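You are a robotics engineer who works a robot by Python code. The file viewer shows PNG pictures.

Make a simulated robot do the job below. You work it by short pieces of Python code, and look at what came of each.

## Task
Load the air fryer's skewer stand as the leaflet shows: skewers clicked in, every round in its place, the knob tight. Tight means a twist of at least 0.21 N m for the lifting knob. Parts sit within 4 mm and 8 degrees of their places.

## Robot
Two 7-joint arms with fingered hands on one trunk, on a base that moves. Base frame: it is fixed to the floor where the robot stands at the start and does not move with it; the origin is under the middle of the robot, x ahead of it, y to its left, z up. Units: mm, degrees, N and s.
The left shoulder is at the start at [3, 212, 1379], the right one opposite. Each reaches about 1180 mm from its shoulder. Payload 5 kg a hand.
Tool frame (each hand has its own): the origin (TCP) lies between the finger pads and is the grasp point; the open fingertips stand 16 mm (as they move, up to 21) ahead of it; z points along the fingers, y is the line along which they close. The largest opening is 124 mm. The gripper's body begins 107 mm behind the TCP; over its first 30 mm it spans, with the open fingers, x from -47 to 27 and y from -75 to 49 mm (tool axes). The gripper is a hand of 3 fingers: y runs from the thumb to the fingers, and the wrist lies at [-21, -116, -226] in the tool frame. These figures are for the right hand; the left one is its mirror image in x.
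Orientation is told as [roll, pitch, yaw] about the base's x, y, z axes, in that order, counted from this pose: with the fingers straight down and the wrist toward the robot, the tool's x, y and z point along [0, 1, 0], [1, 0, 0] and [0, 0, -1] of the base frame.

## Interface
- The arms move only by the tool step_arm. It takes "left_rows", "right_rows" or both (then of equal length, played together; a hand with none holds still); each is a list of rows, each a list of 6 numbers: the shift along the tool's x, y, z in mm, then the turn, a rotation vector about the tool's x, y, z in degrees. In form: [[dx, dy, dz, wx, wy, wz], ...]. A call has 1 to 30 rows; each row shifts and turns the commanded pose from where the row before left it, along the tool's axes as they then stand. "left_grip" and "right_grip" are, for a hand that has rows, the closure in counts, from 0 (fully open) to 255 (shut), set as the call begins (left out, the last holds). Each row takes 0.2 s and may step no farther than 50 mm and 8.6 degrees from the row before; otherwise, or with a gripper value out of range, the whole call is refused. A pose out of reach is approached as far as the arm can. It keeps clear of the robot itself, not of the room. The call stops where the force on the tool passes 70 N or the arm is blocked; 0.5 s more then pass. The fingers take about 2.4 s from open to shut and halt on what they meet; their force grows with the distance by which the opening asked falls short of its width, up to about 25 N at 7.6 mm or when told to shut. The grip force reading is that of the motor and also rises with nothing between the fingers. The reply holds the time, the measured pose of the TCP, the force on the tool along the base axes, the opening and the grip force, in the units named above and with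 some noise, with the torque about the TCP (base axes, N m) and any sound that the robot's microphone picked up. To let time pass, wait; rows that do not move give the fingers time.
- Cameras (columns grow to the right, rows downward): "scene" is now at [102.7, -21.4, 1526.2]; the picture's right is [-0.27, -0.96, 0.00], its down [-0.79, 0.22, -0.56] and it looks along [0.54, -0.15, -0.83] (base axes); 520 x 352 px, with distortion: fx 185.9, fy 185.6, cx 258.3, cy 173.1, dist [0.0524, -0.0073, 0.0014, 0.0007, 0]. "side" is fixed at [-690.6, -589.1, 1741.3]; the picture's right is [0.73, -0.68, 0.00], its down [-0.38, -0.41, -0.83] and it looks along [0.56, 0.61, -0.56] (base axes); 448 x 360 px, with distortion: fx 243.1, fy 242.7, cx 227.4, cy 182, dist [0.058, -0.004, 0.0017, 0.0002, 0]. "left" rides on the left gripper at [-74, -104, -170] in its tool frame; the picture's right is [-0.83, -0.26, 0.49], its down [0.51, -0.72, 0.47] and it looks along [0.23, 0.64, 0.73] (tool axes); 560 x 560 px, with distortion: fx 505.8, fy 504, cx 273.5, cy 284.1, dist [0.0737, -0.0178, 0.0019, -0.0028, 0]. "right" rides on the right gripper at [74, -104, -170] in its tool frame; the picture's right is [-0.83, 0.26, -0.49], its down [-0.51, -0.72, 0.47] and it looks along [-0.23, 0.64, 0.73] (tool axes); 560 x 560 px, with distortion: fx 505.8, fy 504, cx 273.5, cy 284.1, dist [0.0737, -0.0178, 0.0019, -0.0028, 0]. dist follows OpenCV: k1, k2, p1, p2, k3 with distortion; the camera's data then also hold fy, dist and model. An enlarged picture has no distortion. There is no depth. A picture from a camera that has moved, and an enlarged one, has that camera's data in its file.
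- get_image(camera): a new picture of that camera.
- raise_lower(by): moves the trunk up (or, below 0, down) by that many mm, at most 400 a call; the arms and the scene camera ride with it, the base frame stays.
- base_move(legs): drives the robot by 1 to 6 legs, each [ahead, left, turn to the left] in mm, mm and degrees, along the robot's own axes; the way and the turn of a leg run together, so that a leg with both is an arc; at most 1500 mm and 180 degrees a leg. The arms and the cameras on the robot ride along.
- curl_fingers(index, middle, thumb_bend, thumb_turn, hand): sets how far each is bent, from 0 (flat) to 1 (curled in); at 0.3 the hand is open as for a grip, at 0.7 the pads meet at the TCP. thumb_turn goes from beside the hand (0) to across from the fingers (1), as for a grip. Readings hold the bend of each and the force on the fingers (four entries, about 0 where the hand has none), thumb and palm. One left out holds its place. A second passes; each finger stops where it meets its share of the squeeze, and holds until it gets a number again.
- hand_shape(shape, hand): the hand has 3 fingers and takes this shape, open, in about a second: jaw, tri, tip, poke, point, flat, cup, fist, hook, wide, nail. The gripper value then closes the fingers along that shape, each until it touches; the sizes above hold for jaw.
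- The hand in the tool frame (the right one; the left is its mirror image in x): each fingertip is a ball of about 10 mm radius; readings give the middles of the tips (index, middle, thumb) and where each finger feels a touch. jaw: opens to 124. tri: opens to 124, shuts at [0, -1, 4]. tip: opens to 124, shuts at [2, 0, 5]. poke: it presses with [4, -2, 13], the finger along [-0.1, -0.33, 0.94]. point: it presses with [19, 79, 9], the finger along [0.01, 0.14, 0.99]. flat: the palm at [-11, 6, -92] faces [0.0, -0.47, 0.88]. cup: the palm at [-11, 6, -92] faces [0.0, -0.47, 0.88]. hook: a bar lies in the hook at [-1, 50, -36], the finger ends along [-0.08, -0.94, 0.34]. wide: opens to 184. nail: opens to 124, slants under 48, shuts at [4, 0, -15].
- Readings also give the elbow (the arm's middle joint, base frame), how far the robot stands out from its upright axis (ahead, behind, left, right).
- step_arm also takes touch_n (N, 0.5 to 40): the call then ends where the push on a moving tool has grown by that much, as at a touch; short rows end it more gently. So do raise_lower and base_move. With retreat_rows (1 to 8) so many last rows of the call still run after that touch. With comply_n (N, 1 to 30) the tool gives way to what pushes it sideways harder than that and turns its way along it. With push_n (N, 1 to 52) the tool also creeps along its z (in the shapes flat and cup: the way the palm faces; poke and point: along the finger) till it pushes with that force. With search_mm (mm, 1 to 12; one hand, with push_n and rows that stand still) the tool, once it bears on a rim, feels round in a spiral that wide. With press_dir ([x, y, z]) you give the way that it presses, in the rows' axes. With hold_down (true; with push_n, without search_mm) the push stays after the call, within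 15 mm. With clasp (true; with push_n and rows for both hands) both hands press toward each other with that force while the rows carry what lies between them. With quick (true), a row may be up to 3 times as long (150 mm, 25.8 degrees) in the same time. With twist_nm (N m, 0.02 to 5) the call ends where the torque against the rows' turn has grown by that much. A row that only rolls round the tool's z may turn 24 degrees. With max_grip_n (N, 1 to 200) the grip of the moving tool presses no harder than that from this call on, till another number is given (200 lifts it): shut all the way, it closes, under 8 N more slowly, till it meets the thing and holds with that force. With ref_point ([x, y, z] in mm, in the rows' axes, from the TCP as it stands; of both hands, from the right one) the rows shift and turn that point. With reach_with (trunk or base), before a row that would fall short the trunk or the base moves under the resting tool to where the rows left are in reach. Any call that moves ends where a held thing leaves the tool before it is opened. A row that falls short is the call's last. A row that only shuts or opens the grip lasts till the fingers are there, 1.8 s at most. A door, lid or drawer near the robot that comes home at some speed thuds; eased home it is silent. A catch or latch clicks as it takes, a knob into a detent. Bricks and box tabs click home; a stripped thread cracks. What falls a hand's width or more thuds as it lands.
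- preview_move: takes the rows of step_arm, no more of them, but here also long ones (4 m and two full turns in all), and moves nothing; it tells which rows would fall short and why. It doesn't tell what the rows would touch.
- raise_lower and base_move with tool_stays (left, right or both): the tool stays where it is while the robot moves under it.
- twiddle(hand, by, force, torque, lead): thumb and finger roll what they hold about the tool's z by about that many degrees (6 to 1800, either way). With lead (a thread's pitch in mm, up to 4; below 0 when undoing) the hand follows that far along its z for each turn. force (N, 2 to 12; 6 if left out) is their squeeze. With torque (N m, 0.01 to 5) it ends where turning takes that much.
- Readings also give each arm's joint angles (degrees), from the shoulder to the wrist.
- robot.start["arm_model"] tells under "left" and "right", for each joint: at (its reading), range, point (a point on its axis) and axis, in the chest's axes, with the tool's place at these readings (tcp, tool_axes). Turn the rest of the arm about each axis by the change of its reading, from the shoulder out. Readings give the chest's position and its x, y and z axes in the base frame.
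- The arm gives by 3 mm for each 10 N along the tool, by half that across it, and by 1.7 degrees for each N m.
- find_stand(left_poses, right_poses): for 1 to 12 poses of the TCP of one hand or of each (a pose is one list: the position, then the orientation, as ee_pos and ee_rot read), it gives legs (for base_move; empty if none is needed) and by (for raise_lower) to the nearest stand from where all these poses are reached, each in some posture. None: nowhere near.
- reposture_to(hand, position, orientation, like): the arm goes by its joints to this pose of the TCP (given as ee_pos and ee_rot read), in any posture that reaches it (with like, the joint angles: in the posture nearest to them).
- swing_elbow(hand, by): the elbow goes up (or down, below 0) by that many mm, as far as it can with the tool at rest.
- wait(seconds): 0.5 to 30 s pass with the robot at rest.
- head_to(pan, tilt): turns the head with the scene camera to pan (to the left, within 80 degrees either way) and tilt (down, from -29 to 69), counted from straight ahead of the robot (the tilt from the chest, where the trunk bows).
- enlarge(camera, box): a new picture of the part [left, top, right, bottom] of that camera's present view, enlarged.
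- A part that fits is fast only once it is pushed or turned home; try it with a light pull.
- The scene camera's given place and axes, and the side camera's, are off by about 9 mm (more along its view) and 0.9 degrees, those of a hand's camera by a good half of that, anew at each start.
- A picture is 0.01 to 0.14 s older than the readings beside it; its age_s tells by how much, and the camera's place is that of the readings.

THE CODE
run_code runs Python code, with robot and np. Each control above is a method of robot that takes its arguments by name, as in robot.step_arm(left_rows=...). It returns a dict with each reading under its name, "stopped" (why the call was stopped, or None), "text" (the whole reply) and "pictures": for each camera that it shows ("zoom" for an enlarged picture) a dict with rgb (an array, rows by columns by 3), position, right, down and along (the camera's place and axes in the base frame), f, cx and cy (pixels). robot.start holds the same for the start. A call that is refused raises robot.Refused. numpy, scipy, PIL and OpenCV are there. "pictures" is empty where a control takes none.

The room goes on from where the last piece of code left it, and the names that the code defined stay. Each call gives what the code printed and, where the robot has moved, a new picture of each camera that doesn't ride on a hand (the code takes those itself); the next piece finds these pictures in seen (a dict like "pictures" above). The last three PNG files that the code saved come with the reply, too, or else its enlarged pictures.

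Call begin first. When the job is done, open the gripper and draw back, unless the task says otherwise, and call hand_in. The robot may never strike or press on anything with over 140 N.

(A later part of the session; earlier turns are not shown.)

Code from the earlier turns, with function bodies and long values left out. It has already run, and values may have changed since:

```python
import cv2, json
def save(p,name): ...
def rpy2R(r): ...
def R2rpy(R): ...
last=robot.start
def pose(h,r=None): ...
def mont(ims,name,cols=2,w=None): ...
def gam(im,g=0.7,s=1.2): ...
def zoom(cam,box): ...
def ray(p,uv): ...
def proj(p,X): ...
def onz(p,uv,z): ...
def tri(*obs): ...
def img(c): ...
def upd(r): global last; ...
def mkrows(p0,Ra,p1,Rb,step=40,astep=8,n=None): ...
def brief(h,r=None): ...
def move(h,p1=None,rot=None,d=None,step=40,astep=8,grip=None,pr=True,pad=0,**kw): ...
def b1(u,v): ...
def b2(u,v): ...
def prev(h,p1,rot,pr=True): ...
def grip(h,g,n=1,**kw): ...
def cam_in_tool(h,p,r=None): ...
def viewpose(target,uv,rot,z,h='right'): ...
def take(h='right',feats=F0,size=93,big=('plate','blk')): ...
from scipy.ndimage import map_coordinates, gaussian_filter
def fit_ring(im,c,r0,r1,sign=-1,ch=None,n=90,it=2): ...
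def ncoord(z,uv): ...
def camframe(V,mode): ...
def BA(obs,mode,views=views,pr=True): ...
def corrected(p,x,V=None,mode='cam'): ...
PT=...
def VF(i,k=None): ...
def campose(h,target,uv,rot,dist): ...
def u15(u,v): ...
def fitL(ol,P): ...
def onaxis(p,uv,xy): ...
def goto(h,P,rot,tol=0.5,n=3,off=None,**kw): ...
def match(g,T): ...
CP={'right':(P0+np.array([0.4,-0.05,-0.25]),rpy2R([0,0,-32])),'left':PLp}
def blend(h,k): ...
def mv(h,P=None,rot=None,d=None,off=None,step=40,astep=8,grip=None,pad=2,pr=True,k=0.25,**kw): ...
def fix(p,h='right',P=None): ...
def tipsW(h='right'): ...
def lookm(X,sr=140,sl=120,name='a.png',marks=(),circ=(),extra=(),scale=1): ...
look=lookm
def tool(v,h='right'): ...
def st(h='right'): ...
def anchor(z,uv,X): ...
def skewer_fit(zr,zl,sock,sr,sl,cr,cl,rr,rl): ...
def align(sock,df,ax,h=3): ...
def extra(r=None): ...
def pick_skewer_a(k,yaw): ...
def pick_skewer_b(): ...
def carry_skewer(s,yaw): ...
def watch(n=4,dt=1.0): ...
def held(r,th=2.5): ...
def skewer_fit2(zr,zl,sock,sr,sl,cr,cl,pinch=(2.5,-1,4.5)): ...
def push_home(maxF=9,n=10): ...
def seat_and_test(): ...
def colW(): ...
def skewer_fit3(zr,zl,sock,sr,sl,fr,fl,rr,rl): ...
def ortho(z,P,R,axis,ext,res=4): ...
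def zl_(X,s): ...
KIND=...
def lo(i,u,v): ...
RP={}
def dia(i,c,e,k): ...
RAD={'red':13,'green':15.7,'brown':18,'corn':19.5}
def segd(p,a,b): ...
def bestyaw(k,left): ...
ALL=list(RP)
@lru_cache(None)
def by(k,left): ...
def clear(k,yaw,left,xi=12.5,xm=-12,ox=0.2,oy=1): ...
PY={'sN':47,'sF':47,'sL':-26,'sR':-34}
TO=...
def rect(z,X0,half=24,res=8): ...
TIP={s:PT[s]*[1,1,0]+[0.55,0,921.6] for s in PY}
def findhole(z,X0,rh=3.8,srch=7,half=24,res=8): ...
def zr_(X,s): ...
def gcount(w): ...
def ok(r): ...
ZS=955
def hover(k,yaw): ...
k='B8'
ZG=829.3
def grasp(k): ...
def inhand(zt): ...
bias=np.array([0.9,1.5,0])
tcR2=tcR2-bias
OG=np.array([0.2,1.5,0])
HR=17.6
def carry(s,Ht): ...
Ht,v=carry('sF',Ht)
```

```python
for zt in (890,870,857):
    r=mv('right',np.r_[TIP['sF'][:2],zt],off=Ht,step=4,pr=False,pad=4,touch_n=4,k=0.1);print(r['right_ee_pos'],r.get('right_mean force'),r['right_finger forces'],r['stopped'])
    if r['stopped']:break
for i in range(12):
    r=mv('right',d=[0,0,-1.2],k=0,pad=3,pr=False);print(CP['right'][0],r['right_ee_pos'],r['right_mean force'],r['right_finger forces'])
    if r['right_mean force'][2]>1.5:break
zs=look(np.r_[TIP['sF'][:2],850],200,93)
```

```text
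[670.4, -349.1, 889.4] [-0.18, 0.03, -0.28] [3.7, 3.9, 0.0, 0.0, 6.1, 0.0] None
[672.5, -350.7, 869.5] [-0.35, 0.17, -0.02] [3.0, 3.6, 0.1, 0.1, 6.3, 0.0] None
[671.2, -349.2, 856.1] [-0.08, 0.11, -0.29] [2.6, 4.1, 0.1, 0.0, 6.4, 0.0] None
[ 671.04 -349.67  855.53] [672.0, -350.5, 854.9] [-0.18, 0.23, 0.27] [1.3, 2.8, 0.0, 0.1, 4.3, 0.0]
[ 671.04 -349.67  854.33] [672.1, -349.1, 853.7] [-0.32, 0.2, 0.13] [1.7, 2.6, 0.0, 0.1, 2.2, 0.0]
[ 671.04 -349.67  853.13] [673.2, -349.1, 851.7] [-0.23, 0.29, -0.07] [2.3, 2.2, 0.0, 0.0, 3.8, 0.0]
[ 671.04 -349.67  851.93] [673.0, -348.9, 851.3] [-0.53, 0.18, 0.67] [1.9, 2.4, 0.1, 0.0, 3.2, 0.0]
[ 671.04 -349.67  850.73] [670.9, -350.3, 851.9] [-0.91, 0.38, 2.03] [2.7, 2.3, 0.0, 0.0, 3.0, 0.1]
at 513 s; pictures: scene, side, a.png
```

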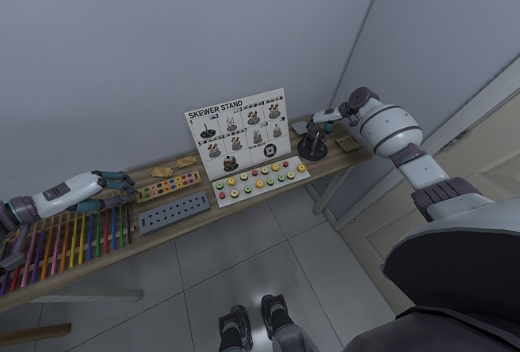

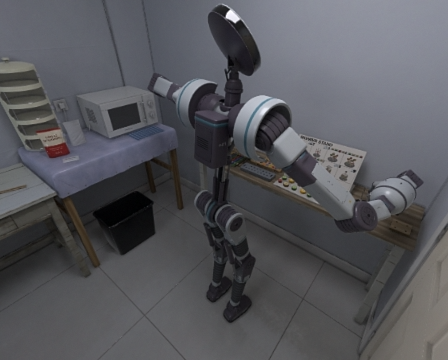

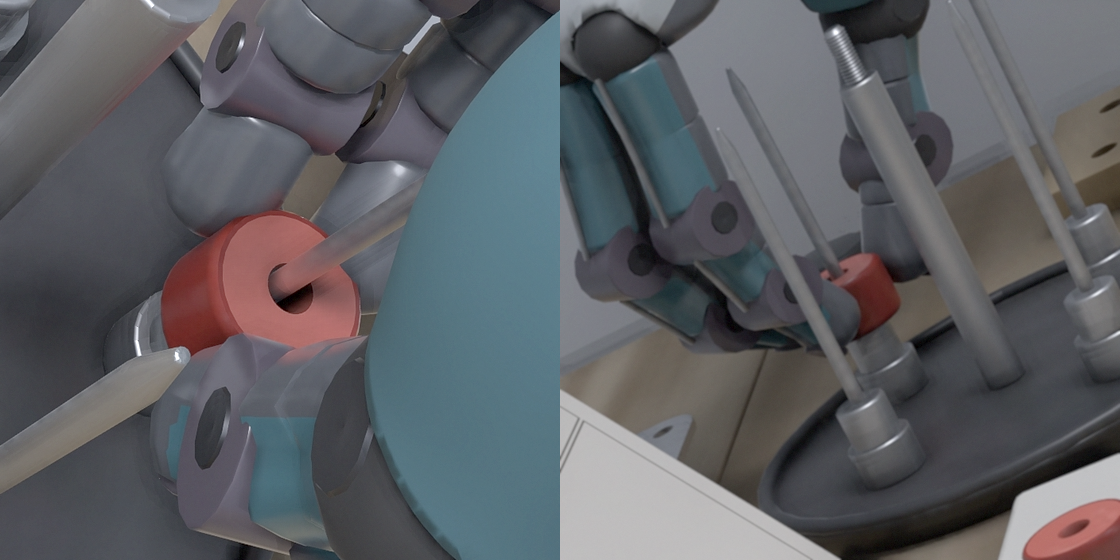

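```python
def release(k):
    mv('right',d=[0,0,0.8],k=0,pr=False,pad=0)
    r=grip('right',gcount(2*RAD[KIND[k]]+6),n=5);print('open',r['right_grip_width'],r['right_finger forces'],r['right_mean force'],r.get('heard'))
    ok(mv('right',d=[0,0,20],step=5,pr=False,pad=0,touch_n=4))
    ok(mv('right',d=[0,0,ZS-CP['right'][0][2]],step=15,pr=False,pad=2))
release('B8');left=set(ALL)-{'B8'}
zs=look(np.r_[TIP['sF'][:2],845],140,93)
```

```text
open 32.2 [0.1, 0.0, 0.0, 0.0, 0.1, 0.1] [0.17, 0.06, 0.0] None
at 519 s; pictures: scene, side, a.png
```

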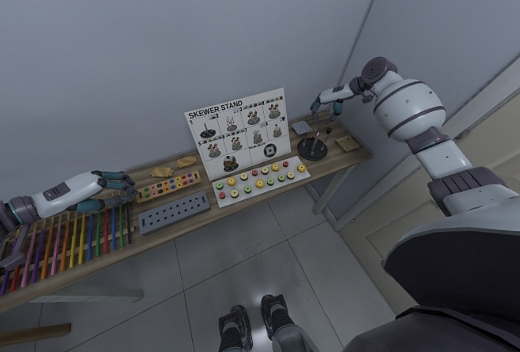

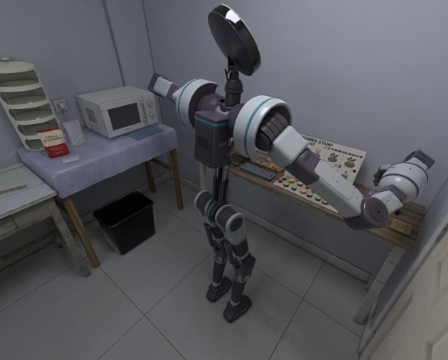

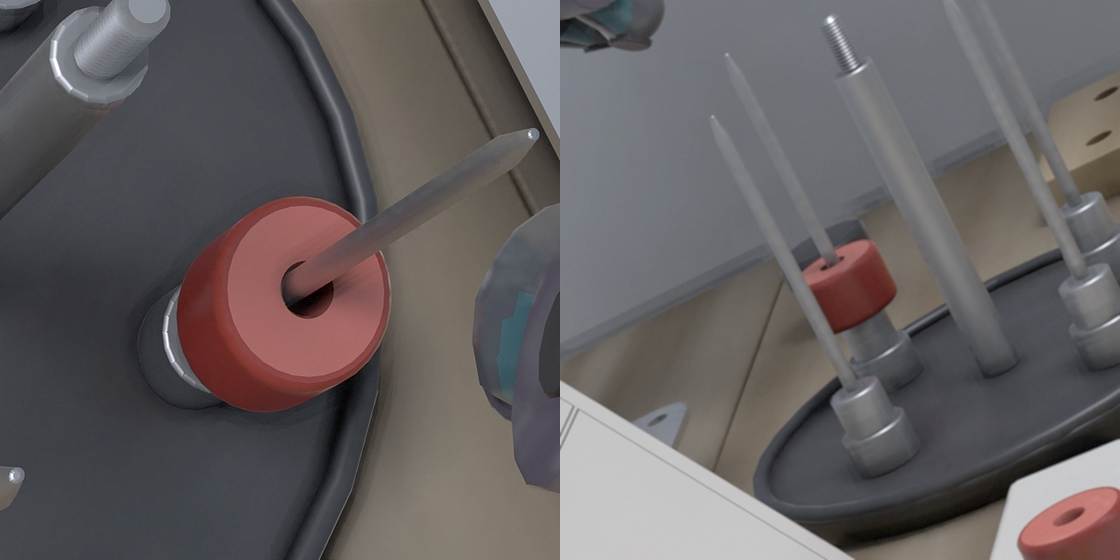

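```python
def descend(k):
    ok(mv('right',RP[k]+[0,0,16],off=OG,step=6,pr=False,pad=0))
    r=mv('right',np.r_[RP[k][:2],ZG+0.7],off=OG,step=2,touch_n=2.5,pr=False,pad=3,k=0.1)
    print('down',r['right_ee_pos'],r.get('right_mean force'),r['right_finger forces'],r.get('right_touch'),r['stopped'])
    ok(r)
    for i in range(6):
        if max(r['right_finger forces'])>0.8 or r['right_mean force'][2]>1.2:break
        r=mv('right',d=[0,0,-1],k=0,pad=3,pr=False)
    zc=CP['right'][0][2];print('board contact at',round(zc,1),r['right_finger forces'],r.get('right_touch'))
    mv('right',d=[0,0,1.7],k=0,pad=2,pr=False)
def grasp(k):
    r=grip('right',gcount(2*RAD[KIND[k]]-12),n=6,max_grip_n=9)
    print('grip',r['right_grip_width'],r['right_finger forces'],r.get('right_touch'),r['stopped'])
    held(r,1.2)
    held(mv('right',d=[0,0,35],step=6,pr=False,pad=3),1.2)
    return inhand(-0.2)
k='B1';v=hover(k,41)
zs=look(RP[k],300,0,extra=[v])
```

```text
B1 green hole [539.91 164.42 829.  ] shift [ 0.38 -1.12  0.  ] score 4.4 w 37.8
at 525 s; pictures: scene, side, a.png
```

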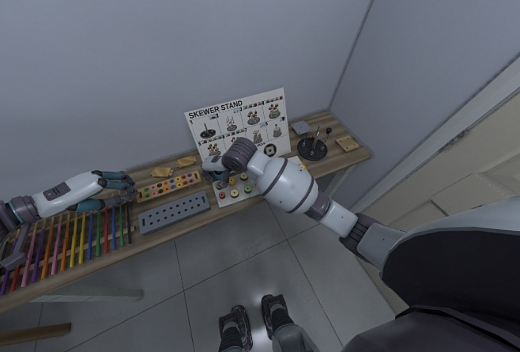

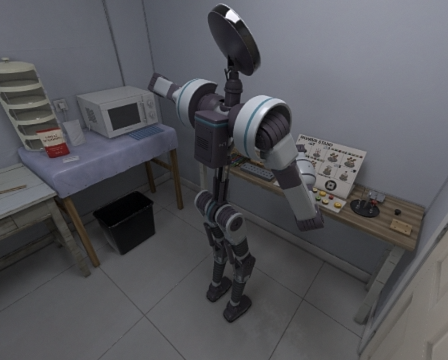

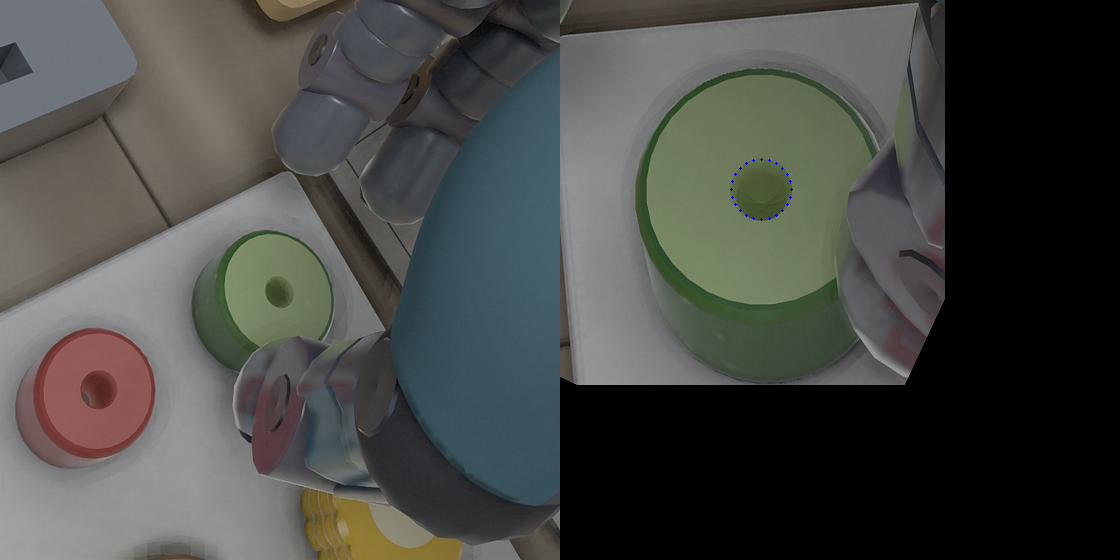

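```python
descend(k);Ht,v1,z=grasp(k)
def carry(s,Ht):
    P=CP['right'][0]
    held(mv('right',d=[min(0,555-P[0]),0,ZS-P[2]],step=20,pr=False,pad=0),1.2)
    held(mv('right',np.r_[TIP[s][:2],ZS],[0,0,PY[s]],off=[Ht[0],Ht[1],0],step=25,astep=6,pr=False,pad=3),1.2)
    Ht,v,z=inhand(Ht[2])
    held(mv('right',TIP[s]+[0,0,HR+5],off=Ht,step=5,pr=False,pad=3,k=0.15),1.2)
    return Ht,v
Ht,v=carry('sN',Ht);st();print(last['stands out'],last['right_elbow'])
zs=look(TIP['sN']+[0,0,10],160,93,extra=[v1,v])
```

```text
down [539.2, 163.4, 830.9] [0.25, 0.1, 0.05] [0.1, 0.1, 0.0, 0.1, 0.1, 0.0] None None
board contact at 827.1 [1.6, 0.0, 0.1, 0.0, 0.6, 0.0] [[15.4, 30.8, 15.8], None, [5.1, -34.1, 15.9]]
grip 24.0 [3.9, 4.3, 0.0, 0.0, 7.7, 0.1] [[7.5, 14.5, 4.2], [-6.9, 14.0, 4.9], [0.1, -13.6, 3.3]] None
in hand [ 1.47  0.79 -0.2 ] score 4.7 ff [3.8, 3.0, 0.1, 0.1, 6.8, 0.0] touch [[8.3, 15.1, 4.5], [-7.0, 14.3, 5.0], [0.4, -12.9, 2.7]]
in hand [ 1.05  0.39 -0.2 ] score 5.8 ff [4.9, 2.8, 0.1, 0.1, 6.7, 0.0] touch [[8.0, 13.5, 5.4], [-8.4, 12.6, 4.0], [0.4, -12.8, 2.8]]
right t=544.7 pos=[592.0, -299.7, 941.4] rot=[0.0, 0.1, 46.8] F=[0.5, 0.0, 0.1] T=[0.01, 0.05, 0.01] w=22.9 gf=8.9 stop=None ff [4.8, 2.7, 0.0, 0.0, 6.7, 0.0] tips [[13.3, 19.6, 5.2], [-12.5, 18.9, 4.4], [1.5, -22.0, 2.7]] meanF [0.02, -0.1, -0.25]
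[657.0, 260.0, 770.0, 686.0] [94.6, -443.5, 1106.5]
at 545 s; pictures: scene, side, a.png
```

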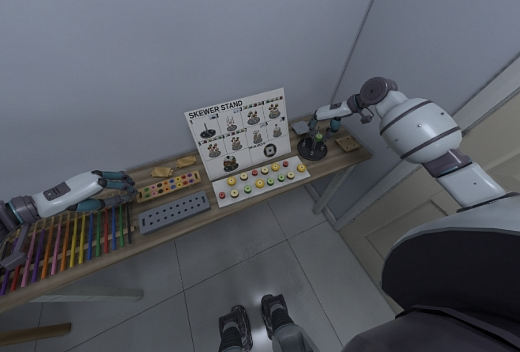

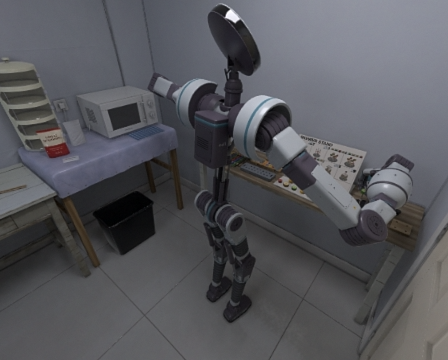

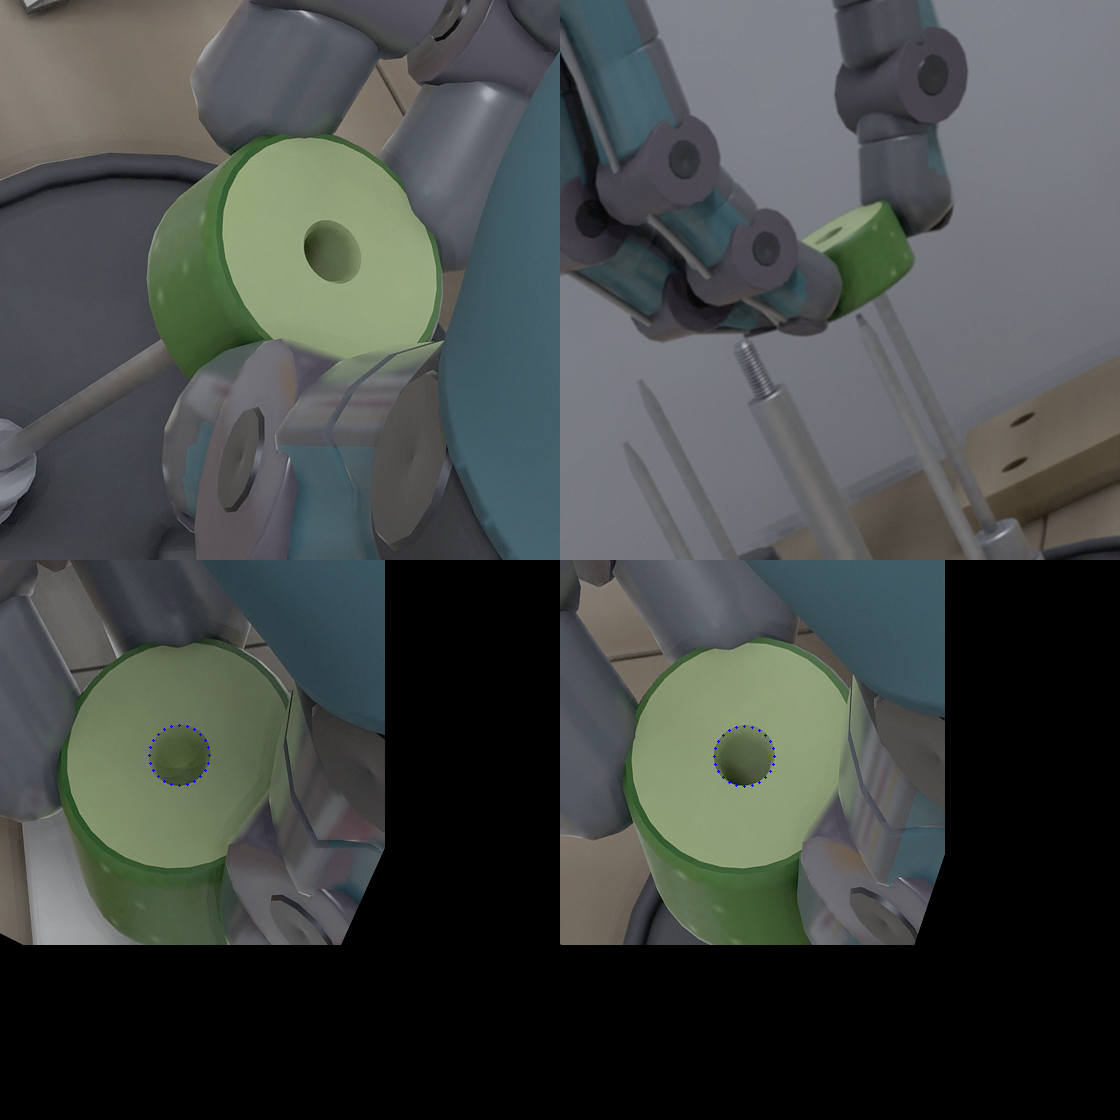

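```python
ZTOP={s:834. for s in PY};ZTOP['sF']=851.8
def thread(s,Ht):
    exp=ZTOP[s]+HR
    r=mv('right',np.r_[TIP[s][:2],max(911,exp+6)],off=Ht,step=1.5,pr=False,pad=3,touch_n=3,k=0.1);print('threaded',r['right_ee_pos'],r.get('right_mean force'),r['right_finger forces'],r['stopped'])
    ok(r)
    if exp+6<911:
        r=mv('right',np.r_[TIP[s][:2],exp+6],off=Ht,step=4,pr=False,pad=3,touch_n=3.5,k=0.1);print('slid',r['right_ee_pos'],r.get('right_mean force'),r['right_finger forces'],r['stopped'])
        ok(r)
    for i in range(12):
        r=mv('right',d=[0,0,-1.2],k=0,pad=3,pr=False)
        if r['stopped'] or r['right_mean force'][2]>1.6:break
    zc=CP['right'][0][2]+0.9;print('seated at',round(zc,1),'expected',round(exp,1),r['right_ee_pos'],r.get('right_mean force'),r['right_finger forces'],r.get('right_touch'))
    ok(r)
    assert abs(zc-exp)<3.5
    ZTOP[s]=0.5*(zc+exp)
thread('sN',Ht);release(k);left-={k}
zs=look(np.r_[TIP['sN'][:2],845],140,93)
```

```text
threaded [593.2, -299.4, 909.8] [-0.05, -0.32, 0.11] [5.7, 4.1, 0.1, 0.0, 7.1, 0.0] None
  >> heard: pop
slid [591.4, -301.5, 857.7] [-0.07, 0.0, -0.33] [5.8, 4.4, 0.0, 0.0, 7.2, 0.0] None
  >> heard: snap
seated at 851.1 expected 851.6 [592.2, -299.8, 850.6] [0.51, -0.07, 1.71] [5.9, 4.8, 0.0, 0.0, 7.5, 0.0] [[7.0, 14.6, 4.6], [-7.6, 14.6, 3.9], [0.3, -13.1, 3.9]]
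open 36.9 [0.0, 0.0, 0.0, 0.1, 0.0, 0.1] [0.45, 0.31, 0.27] None
at 565 s; pictures: scene, side, a.png
```

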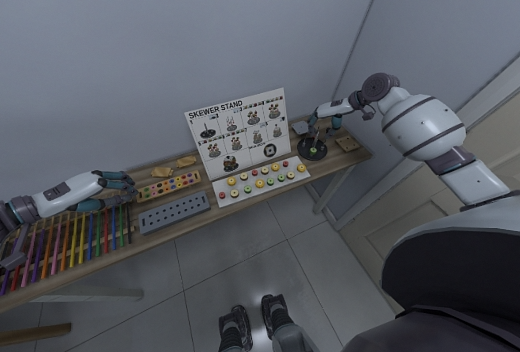

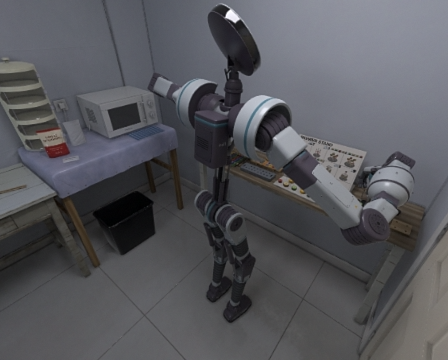

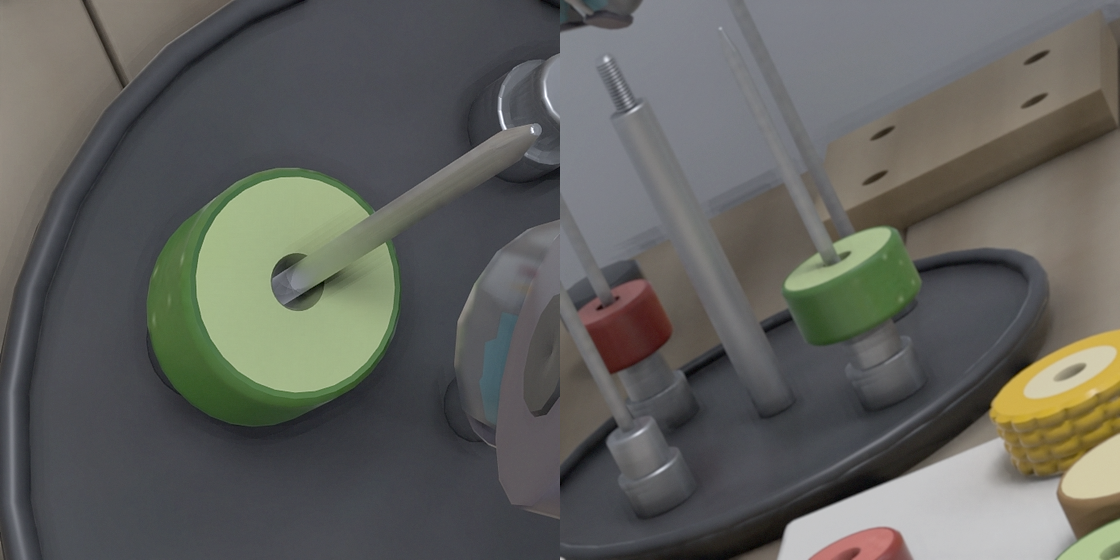

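```python
s='sF'
grip('right',gcount(33),n=3)
ok(mv('right',np.r_[TIP[s][:2],ZS],[0,0,PY[s]],off=[0.3,2.0,0],step=25,pr=False,pad=3))
z0=look(np.r_[TIP[s][:2],870],200,93,name='a.png',marks=[TIP[s]])
ok(mv('right',np.r_[TIP[s][:2],852.5],off=[0.3,2.0,0],step=5,pr=False,pad=3,touch_n=3))
r=grip('right',gcount(13),n=6,max_grip_n=9);st();print(extra())
for i in range(8):
    r=mv('right',d=[0,0,-1],k=0,pad=3,pr=False);print(r['right_ee_pos'],r['right_mean force'],r['right_finger forces'],r.get('heard'))
    if r['stopped'] or r['right_mean force'][2]>6:break
zs=look(np.r_[TIP['sF'][:2],850],200,93,name='b.png')
```

```text
right t=575.9 pos=[670.4, -349.5, 851.2] rot=[0.0, 0.1, 46.8] F=[-0.1, 0.7, -0.4] T=[-0.02, -0.01, 0.01] w=18.4 gf=6.3 stop=None ff [2.8, 2.3, 0.0, 0.0, 4.2, 0.0] tips [[12.5, 17.0, 4.7], [-11.6, 18.8, 3.4], [-0.1, -18.3, 2.9]] meanF [-0.06, 0.17, 0.1]
{'right_touch': [[7.7, 11.8, 4.6], [-6.7, 12.4, 4.2], [0.1, -9.5, 3.1]]}
[670.3, -349.4, 850.7] [0.07, -0.01, 0.83] [2.9, 2.4, 0.0, 0.1, 4.4, 0.0] None
  >> heard: snap
[670.3, -349.1, 850.6] [0.2, 0.54, 2.64] [4.1, 3.2, 0.0, 0.1, 6.2, 0.1] snap
[670.7, -349.2, 849.8] [0.8, 1.12, 4.3] [4.6, 3.5, 0.0, 0.0, 6.1, 0.1] None
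[670.6, -349.2, 849.4] [0.96, 1.69, 5.18] [5.0, 3.9, 0.1, 0.1, 6.4, 0.1] None
[670.6, -349.1, 849.3] [0.12, 0.6, 6.02] [4.3, 3.9, 0.1, 0.0, 7.1, 0.1] None
at 581 s; pictures: scene, side, a.png, b.png
```

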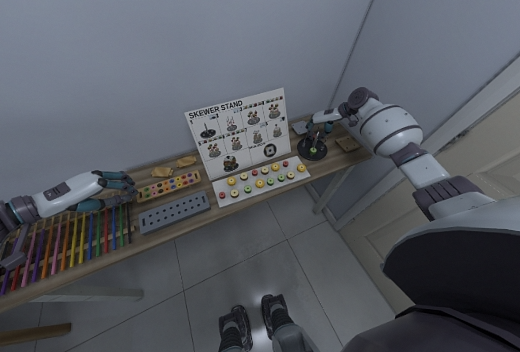

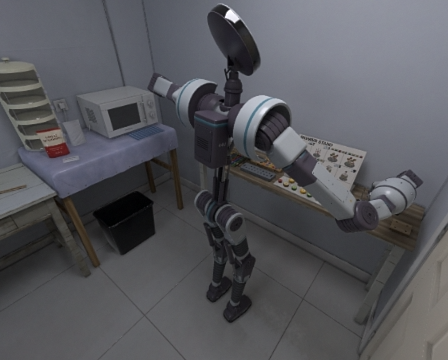

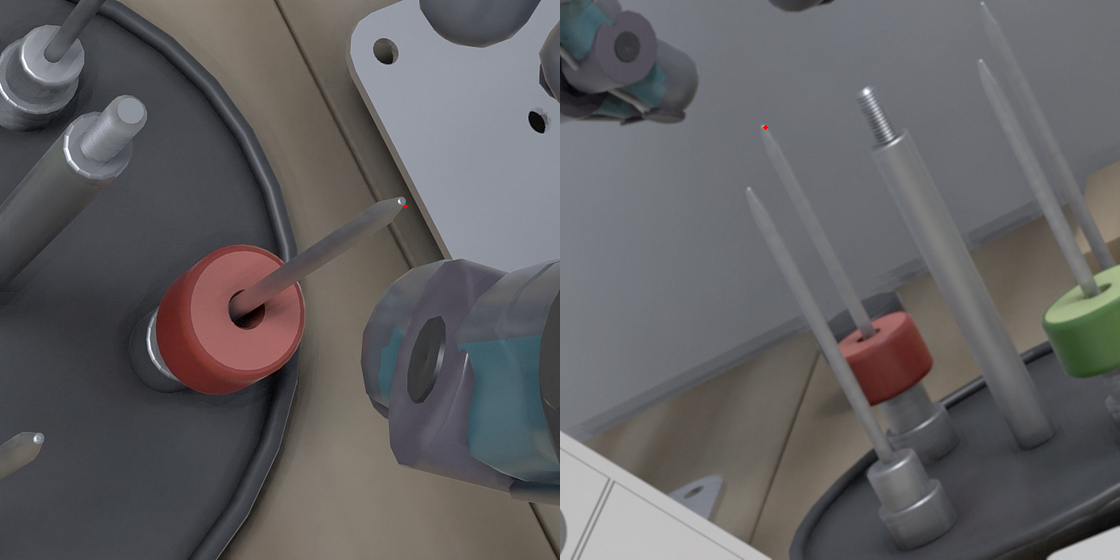

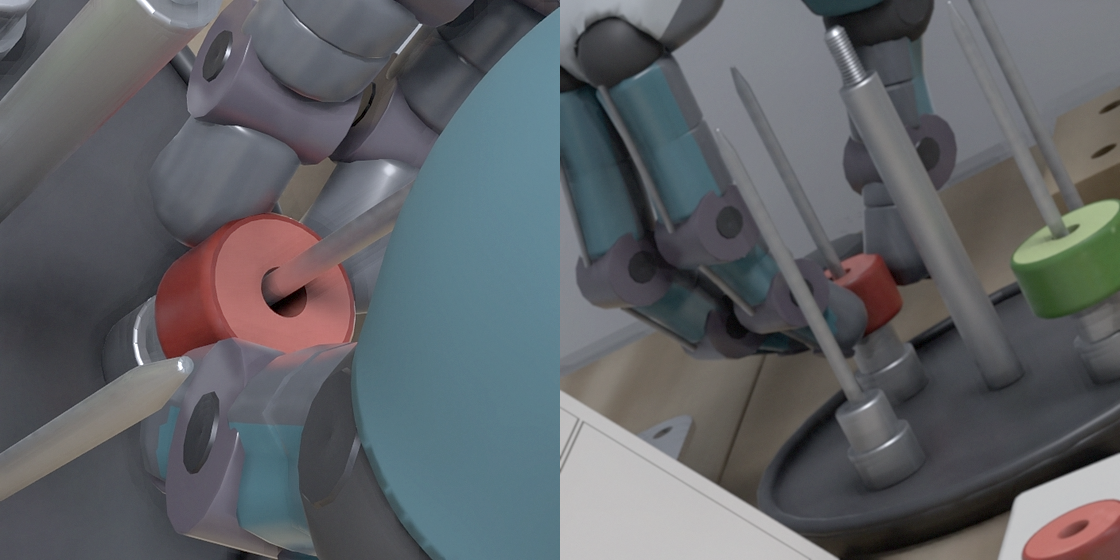

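```python
mv('right',d=[0,0,3.5],k=0,pr=False)
release('B8');ZTOP['sF']=851.3
def tipmodel(z,X,L=22):
    d=X-z['position'];n=np.cross(d,[0,0,1.]);n/=np.linalg.norm(n);b=np.cross([0,0,1.],n);b*=np.sign(b@d)
    pts=[];nr=[];w=[]
    for sg in (-1,1):
        for h in np.arange(0.3,L,0.5):
            r=min(2.0,0.65+h*(1.35/5.5));pts.append(X+sg*r*n-[0,0,h]);nr.append(sg*n);w.append(1.5 if h<5.5 else 0.5)
    for a in np.linspace(-1.3,1.3,9):
        e=np.cos(a)*b+np.sin(a)*n;pts.append(X+0.68*e);nr.append(e);w.append(2.0)
    pts=np.array(pts);nr=np.array(nr);return proj(z,pts-0.13*nr),proj(z,pts+0.13*nr),np.array(w)
def findtip(z,X0,srch=4.5,L=22):
    g=gaussian_filter(z['rgb'].astype(float),(0.8,0.8,0));a,b,w=tipmodel(z,X0,L)
    sc=z['f']/((X0-z['position'])@z['along']);o=np.arange(-int(srch*sc),int(srch*sc)+1,1.);U,V=np.meshgrid(o,o);S=np.zeros(U.shape)
    gp=np.pad(g,((200,200),(200,200),(0,0)),mode='edge').astype(np.float32);n=len(o)
    for p,q,ww in zip(a,b,w):
        if min(p.min(),q.min())<-100 or max(p.max(),q.max())>660: continue
        A=cv2.getRectSubPix(gp,(n,n),(float(p[0]+200),float(p[1]+200)));B=cv2.getRectSubPix(gp,(n,n),(float(q[0]+200),float(q[1]+200)))
        S+=ww*np.sqrt(np.minimum(np.abs(A-B).mean(2),25))
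    S/=w.sum();i,j=np.unravel_index(S.argmax(),S.shape);uv=proj(z,X0)+[o[j],o[i]];X=onz(z,uv,X0[2])
    v=gam(z['rgb']).copy()
    for p in ((a+b)/2+[o[j],o[i]])[::3]: cv2.circle(v,(int(round(p[0])),int(round(p[1]))),1,(255,0,0),-1)
    c=np.clip(np.round(uv).astype(int),140,420);return X,S.max(),v[c[1]-140:c[1]+140,c[0]-140:c[0]+140]
vs=[]
for s,o in TO.items():
    for z,uv in o:
        X,sc,v=findtip(z,onz(z,uv,921.)+[1.5,-1,0]);print(s,X-onz(z,uv,921.),round(sc,2));vs.append(v)
mont(vs,'a.png',cols=5)
```

```text
>> heard: pop
open 31.1 [0.0, 0.1, 0.0, 0.0, 0.1, 0.0] [-0.14, -0.07, 0.01] None
sL [-0.01  0.09  0.  ] 4.89
sL [ 0.02 -0.03  0.  ] 3.84
sL [-0.  -0.1  0. ] 3.15
sF [ 0.  -0.1  0. ] 3.32
sF [ 0.02 -0.03  0.  ] 2.98
sF [ 0.02 -0.1   0.  ] 2.83
sN [ 0.11 -0.06  0.  ] 4.14
sN [0.07 0.08 0.  ] 4.64
sR [-0.04 -0.08  0.  ] 2.99
sR [-0.08 -0.07  0.  ] 4.54
at 587 s; pictures: scene, side, a.png
```

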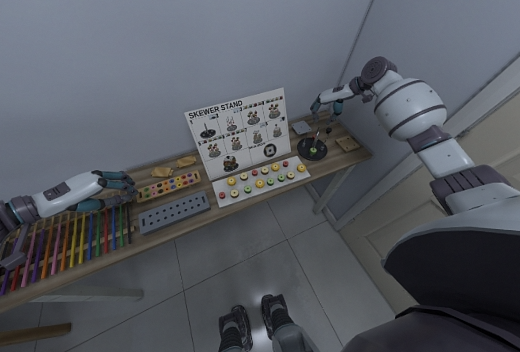

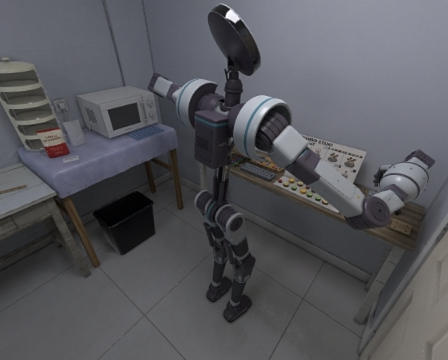

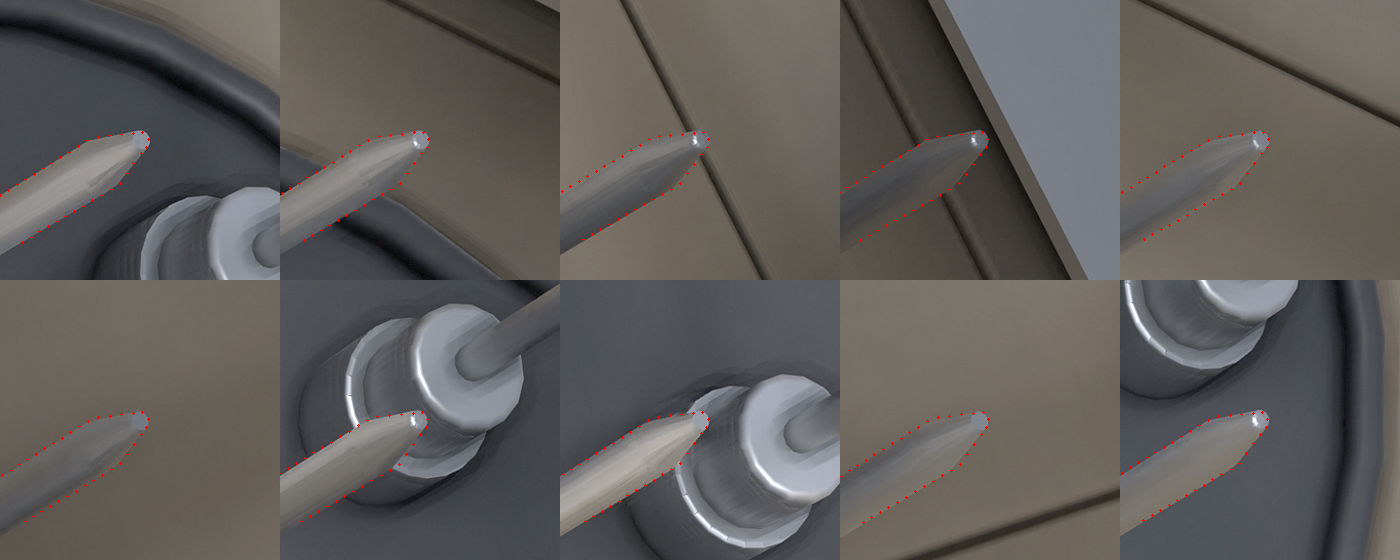

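```python
upd(robot.hand_shape(shape='tip',hand='right'));grip('right',212,n=6)
s='sF';Gp=np.array([2.2,-0.5,4.5])
def seetip(s,L=22,srch=4.5):
    X,sc,v=findtip(zr_(TIP[s],93),TIP[s],L=L,srch=srch);print(s,'tip',X,'shift',X-TIP[s],'score',round(sc,2));return X,sc,v
ok(mv('right',TIP[s]+[0,0,18],[0,0,35],off=Gp,step=10,pr=False,pad=4))
X,sc,v=seetip(s)
ok(mv('right',X+[0,0,-20],off=Gp,step=6,pr=False,pad=2,touch_n=3))
grip('right',236,n=4,max_grip_n=7);r=grip('right',251,n=6,max_grip_n=7);st();print(extra())
for dz in (1,1,1,-3,-1,-1,-1,-1):
    r=mv('right',d=[0,0,dz],k=0,pad=4,pr=False);print(dz,r['right_ee_pos'],r['right_mean force'],r['right_finger forces'],r.get('heard'))
    if r['stopped'] or r['right_mean force'][2]>5:break
zs=look(np.r_[TIP['sF'][:2],860],200,93,extra=[v])
```

```text
sF tip [ 672.17 -348.09  921.  ] shift [-0.23 -0.61  0.  ] score 3.27
right t=599.5 pos=[677.3, -349.9, 917.1] rot=[-0.4, -0.3, 35.2] F=[-0.1, 0.4, -0.5] T=[0.01, 0.0, 0.0] w=0.4 gf=2.8 stop=None ff [2.4, 0.1, 0.1, 0.0, 2.3, 0.0] tips [[3.5, 9.2, 6.4], [-13.2, -4.4, -65.4], [-0.9, -11.7, 3.3]] meanF [-0.02, 0.11, 0.15]
{'right_touch': [[4.3, 1.2, 4.9], None, [3.1, -3.9, 4.6]]}
  [track reset] right [ 2.5  -1.48  6.15] [-0.05 -0.55 -0.03]
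1 [676.1, -350.6, 912.4] [0.14, 0.19, 0.16] [2.8, 0.1, 0.0, 0.0, 3.0, 0.0] None
1 [675.9, -350.5, 912.5] [0.0, 0.26, 1.03] [2.6, 0.0, 0.0, 0.1, 2.6, 0.1] None
1 [675.5, -350.6, 914.1] [-0.01, -0.01, -0.49] [2.6, 0.1, 0.0, 0.0, 2.5, 0.0] None
-3 [674.6, -349.7, 911.8] [0.29, 0.1, 2.53] [5.6, 0.0, 0.1, 0.1, 5.3, 0.0] None
-1 [674.7, -350.4, 908.8] [-0.03, -0.1, 0.14] [0.0, 0.1, 0.0, 0.0, 0.0, 0.0] None
-1 [674.7, -350.4, 908.8] [0.32, -0.27, -0.13] [0.0, 0.0, 0.0, 0.0, 0.0, 0.0] None
-1 [674.4, -349.5, 908.8] [-0.08, -0.04, 0.23] [0.1, 0.0, 0.0, 0.0, 0.1, 0.1] None
-1 [676.1, -350.2, 907.2] [0.12, 0.17, 0.07] [0.0, 0.0, 0.0, 0.1, 0.1, 0.1] None
at 610 s; pictures: scene, side, a.png
```

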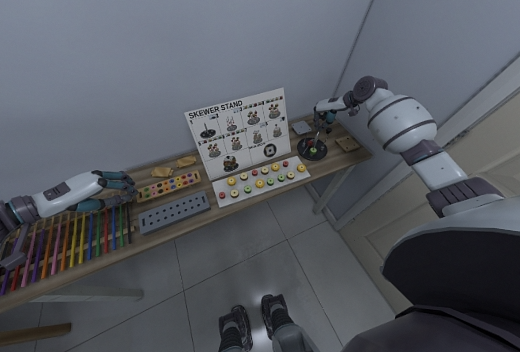

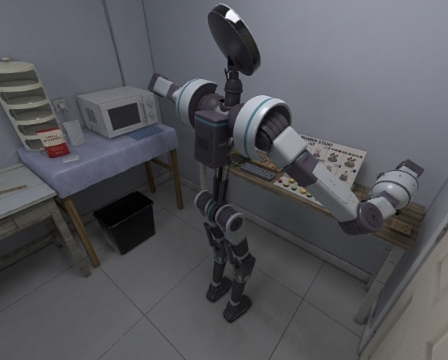

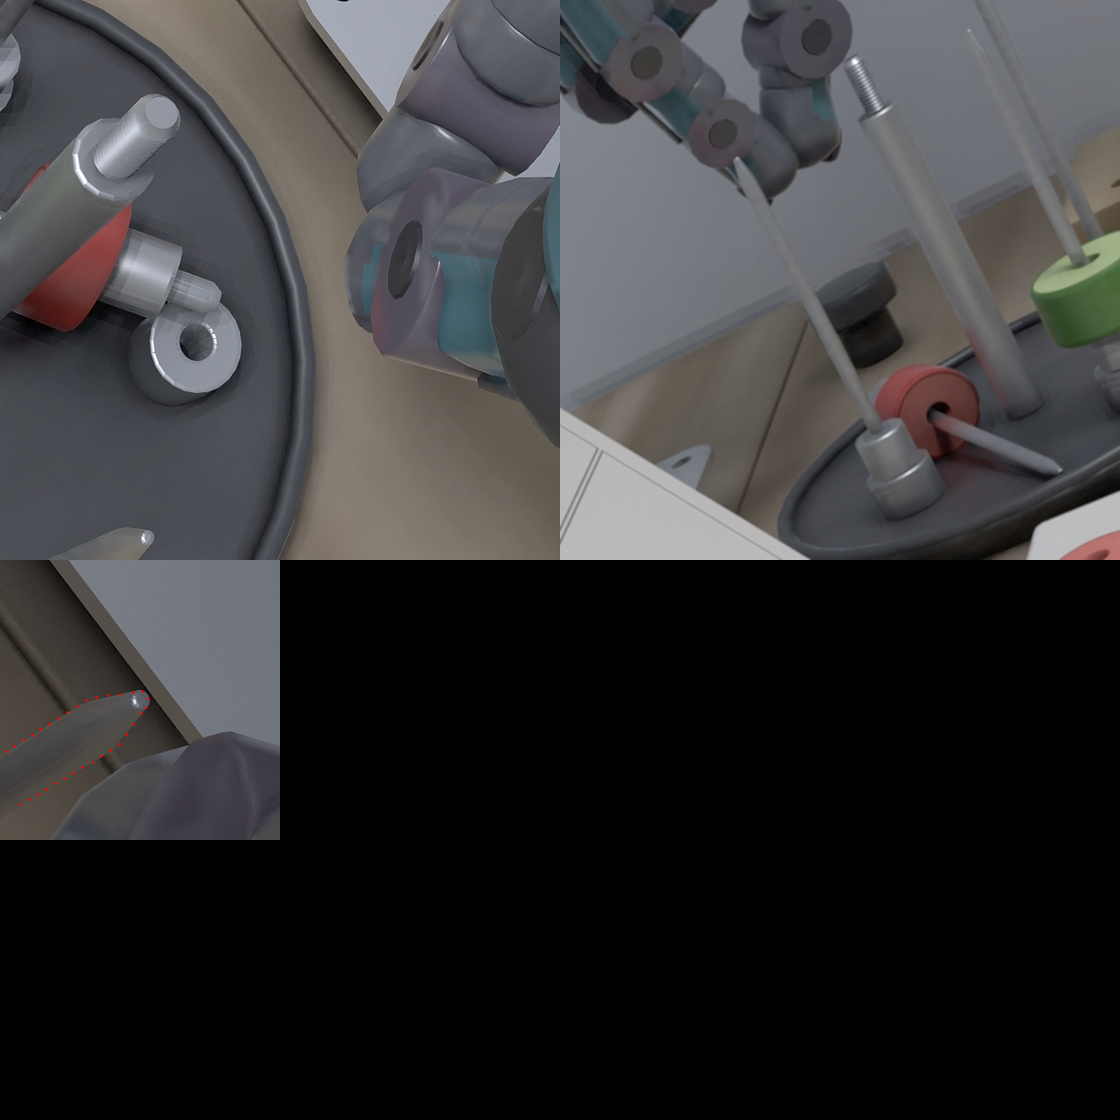

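```python
print(last['text'])
LOG=[]
def upd(r):
    global last
    last=r;LOG.append({k:v for k,v in r.items() if k!='pictures'})
    return r
r=grip('right',205,n=6);print(brief('right'))
CP['right']=pose('right')
ok(mv('right',d=[0,0,50],step=10))
Vs=[]
K0=np.array([635,-315,820.])
for rot,uv,z in [([0,0,35],(130,410),965),([0,0,-35],(130,400),965)]:
    P=viewpose(K0,uv,rot,z);print(P)
    r=mv('right',P,rot,step=25,astep=6,pad=4);print(r['stands out'],r['chest position'])
    Vs.append(zr_(K0,240))
mont([gam(z['rgb']) for z in Vs+[zl_(K0+[0,0,20],100),zoom('scene',[290,125,340,170])]],'a.png')
```

```text
t: 609.9
left_ee_pos: [468.7, 417.8, 1009.0]
left_ee_rot: [-0.2, -29.6, -57.8]
left_wrist_force: [-0.7, 0.3, 0.1]
left_mean force: [-0.07, -0.28, 0.22]
left_wrist_torque: [-0.01, 0.02, -0.01]
left_grip_width: 5.0
left_finger_force: 0.0
left_shape: jaw
left_bend: [0.69, 0.69, 0.69, 1.0]
left_finger forces: [0.0, 0.0, 0.0, 0.1, 0.0, 0.0]
left_fingertips: [[-8.1, 11.4, 5.0], [15.1, 12.1, 4.4], [-0.6, -12.7, 3.7]]
left_joint angles: [119.3, 84.8, -147.5, 122.3, 1.3, 16.3, 63.2]
left_elbow: [72.0, 835.5, 1377.6]
right_ee_pos: [676.1, -350.2, 907.2]
right_ee_rot: [-0.4, -0.5, 35.0]
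right_wrist_force: [0.6, -0.4, 0.2]
right_mean force: [0.12, 0.17, 0.07]
right_wrist_torque: [0.02, 0.02, 0.02]
right_grip_width: 0.1
right_finger_force: 6.8
right_shape: tip
right_bend: [0.7, 1.0, 0.71, 1.0]
right_finger forces: [0.0, 0.0, 0.0, 0.1, 0.1, 0.1]
right_fingertips: [[3.7, 4.4, 4.4], [-13.5, -3.5, -71.0], [0.3, -8.9, 2.6]]
right_joint angles: [27.3, 48.4, -10.6, 82.5, 70.7, -67.1, -36.8]
right_elbow: [150.7, -415.7, 1092.1]
right joints allow a turn about the tool's z of: [250.0, -140.0]
trunk travel left (down, up): [-565.0, -2.0]
robot x, y, heading: [0.4, 150.9, -0.1]
stands out: [734.0, 260.0, 770.0, 681.0]
chest position: [-17.8, 148.7, 1383.1]
chest axes: [[0.994, -0.0005, -0.1092], [0.0005, 1.0, 0.0], [0.1092, 0.0, 0.994]]
head pan, tilt: [-15.8, 55.6]
right t=611.9 pos=[676.1, -350.2, 907.2] rot=[-0.4, -0.3, 35.1] F=[0.1, 0.0, 0.0] T=[-0.01, -0.03, -0.01] w=24.1 gf=0.0 stop=None
right t=613.5 pos=[676.1, -349.1, 957.1] rot=[-0.4, -0.3, 35.1] F=[0.3, 0.2, 0.2] T=[0.01, 0.01, 0.01] w=24.1 gf=0.0 stop=None 
[ 639.65 -354.56  965.  ]
right t=615.1 pos=[638.9, -354.0, 965.0] rot=[0.0, 0.1, 35.2] F=[0.0, -0.2, -0.7] T=[0.02, 0.03, -0.01] w=24.1 gf=0.0 stop=None 
[699.0, 260.0, 770.0, 700.0] [-17.5, 148.7, 1383.1]
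[ 593.01 -331.9   965.  ]
right t=618.4 pos=[593.3, -332.1, 965.5] rot=[0.4, 0.0, -35.1] F=[0.8, -0.6, -0.1] T=[-0.02, -0.01, 0.02] w=24.1 gf=0.1 stop=None 
[647.0, 260.0, 770.0, 635.0] [-17.6, 148.8, 1383.1]
at 618 s; pictures: scene, side, a.png
```

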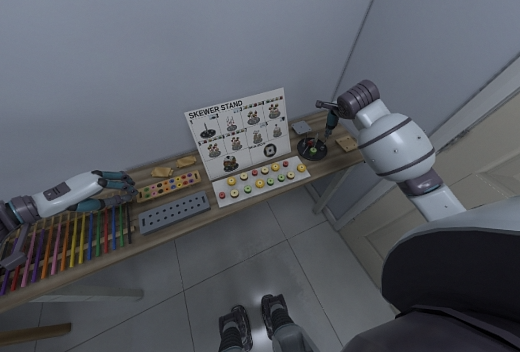

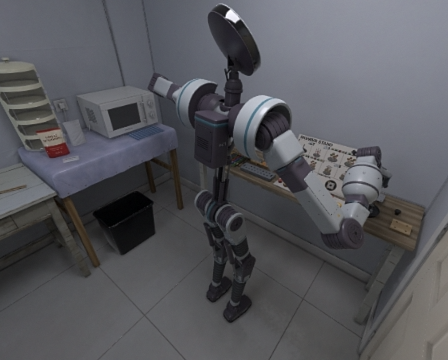

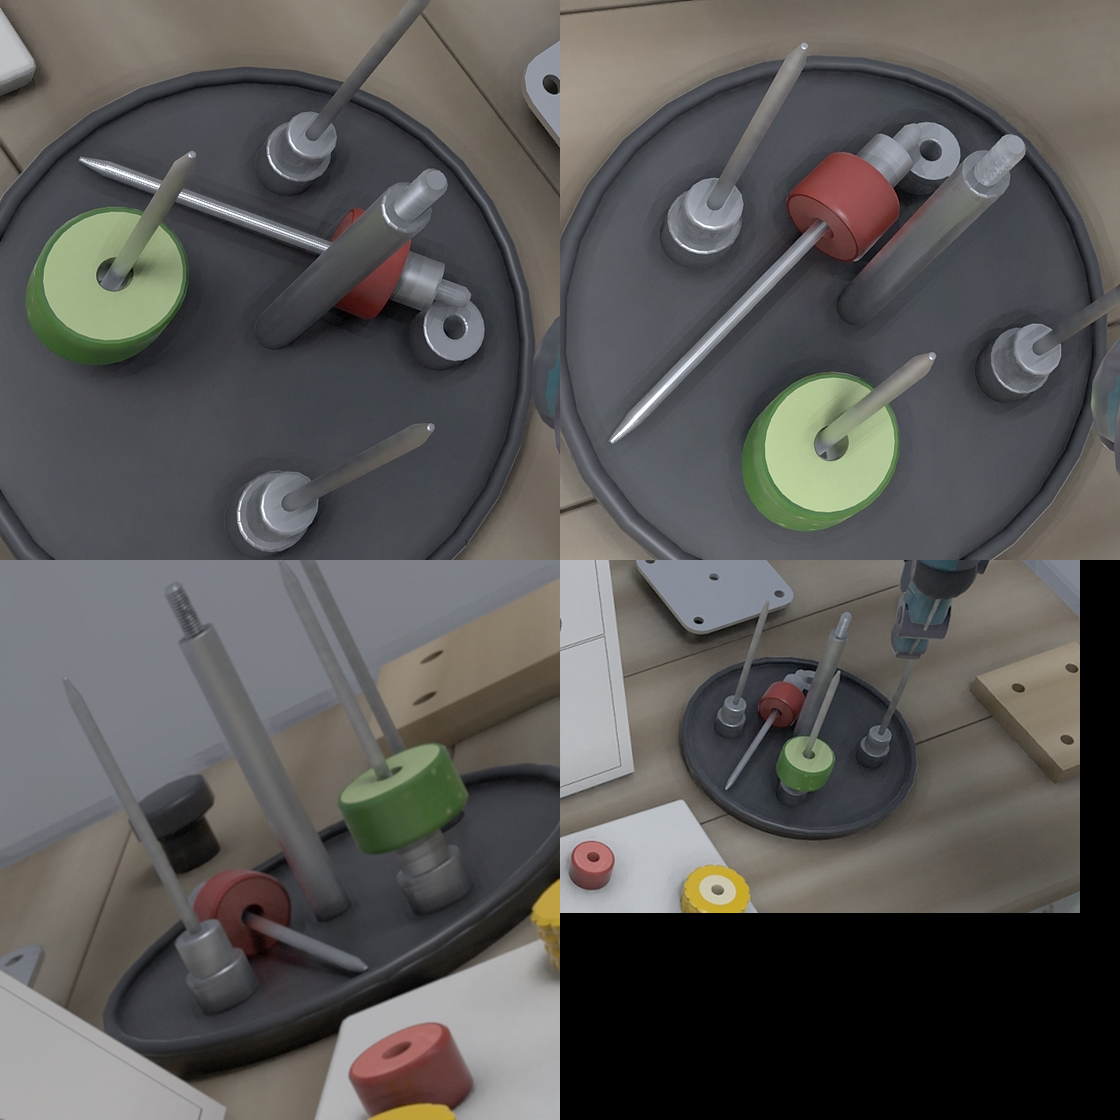

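```python
tp=tri((Vs[0],(81,160)),(Vs[1],(51,441)));print('tip',tp)
n1=np.cross(ray(Vs[0],(81,160))[1],ray(Vs[0],(328,246))[1]);n2=np.cross(ray(Vs[1],(51,441))[1],ray(Vs[1],(262,232))[1])
ax=np.cross(n1,n2);ax/=np.linalg.norm(ax);ax*=np.sign(ax[1]);print('axis to tip',ax,np.degrees(np.arctan2(ax[1],ax[0])),np.degrees(np.arcsin(ax[2])))
for s_ in (0,69,87,92.5,98,108):
    X=tp[0]-s_*ax;print(s_,X,proj(Vs[0],X),proj(Vs[1],X))
print('socket',tri((Vs[0],(455,328)),(Vs[1],(371,150))),'post',tri((Vs[0],(436,181)),(Vs[1],(452,146))))
ims=[]
for z in Vs:
    im=cv2.resize(gam(z['rgb']),None,fx=2,fy=2,interpolation=cv2.INTER_CUBIC)
    for s_ in (69,87,98,108):
        u,v=proj(z,tp[0]-s_*ax)*2+0.5;cv2.circle(im,(int(u),int(v)),3,(0,255,0),-1)
    u,v=(proj(z,tp[0]-92*ax)*2).astype(int);ims.append(im[max(0,v-250):v+250,max(0,u-280):u+280])
mont(ims,'a.png')
```

```text
tip (array([ 608.22, -260.53,  808.79]), [0.9, 0.9])
axis to tip [-0.61  0.76 -0.21] 128.6559827447019 -12.089189988866183
0 [ 608.22 -260.53  808.79] [ 77.11 160.77] [ 52.04 436.87]
69 [ 650.37 -313.22  823.24] [328.73 248.3 ] [266.37 224.91]
87 [ 661.36 -326.96  827.01] [392.28 270.4 ] [314.64 177.18]
92.5 [ 664.72 -331.16  828.17] [411.53 277.1 ] [328.85 163.13]
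98 [ 668.08 -335.36  829.32] [430.71 283.77] [342.81 149.32]
108 [ 674.19 -343.    831.41] [465.38 295.83] [367.61 124.79]
socket (array([ 672.35, -348.53,  818.55]), [0.9, 0.9]) post (array([ 633.68, -323.  ,  919.71]), [0.7, 0.7])
at 618 s; pictures: a.png
```

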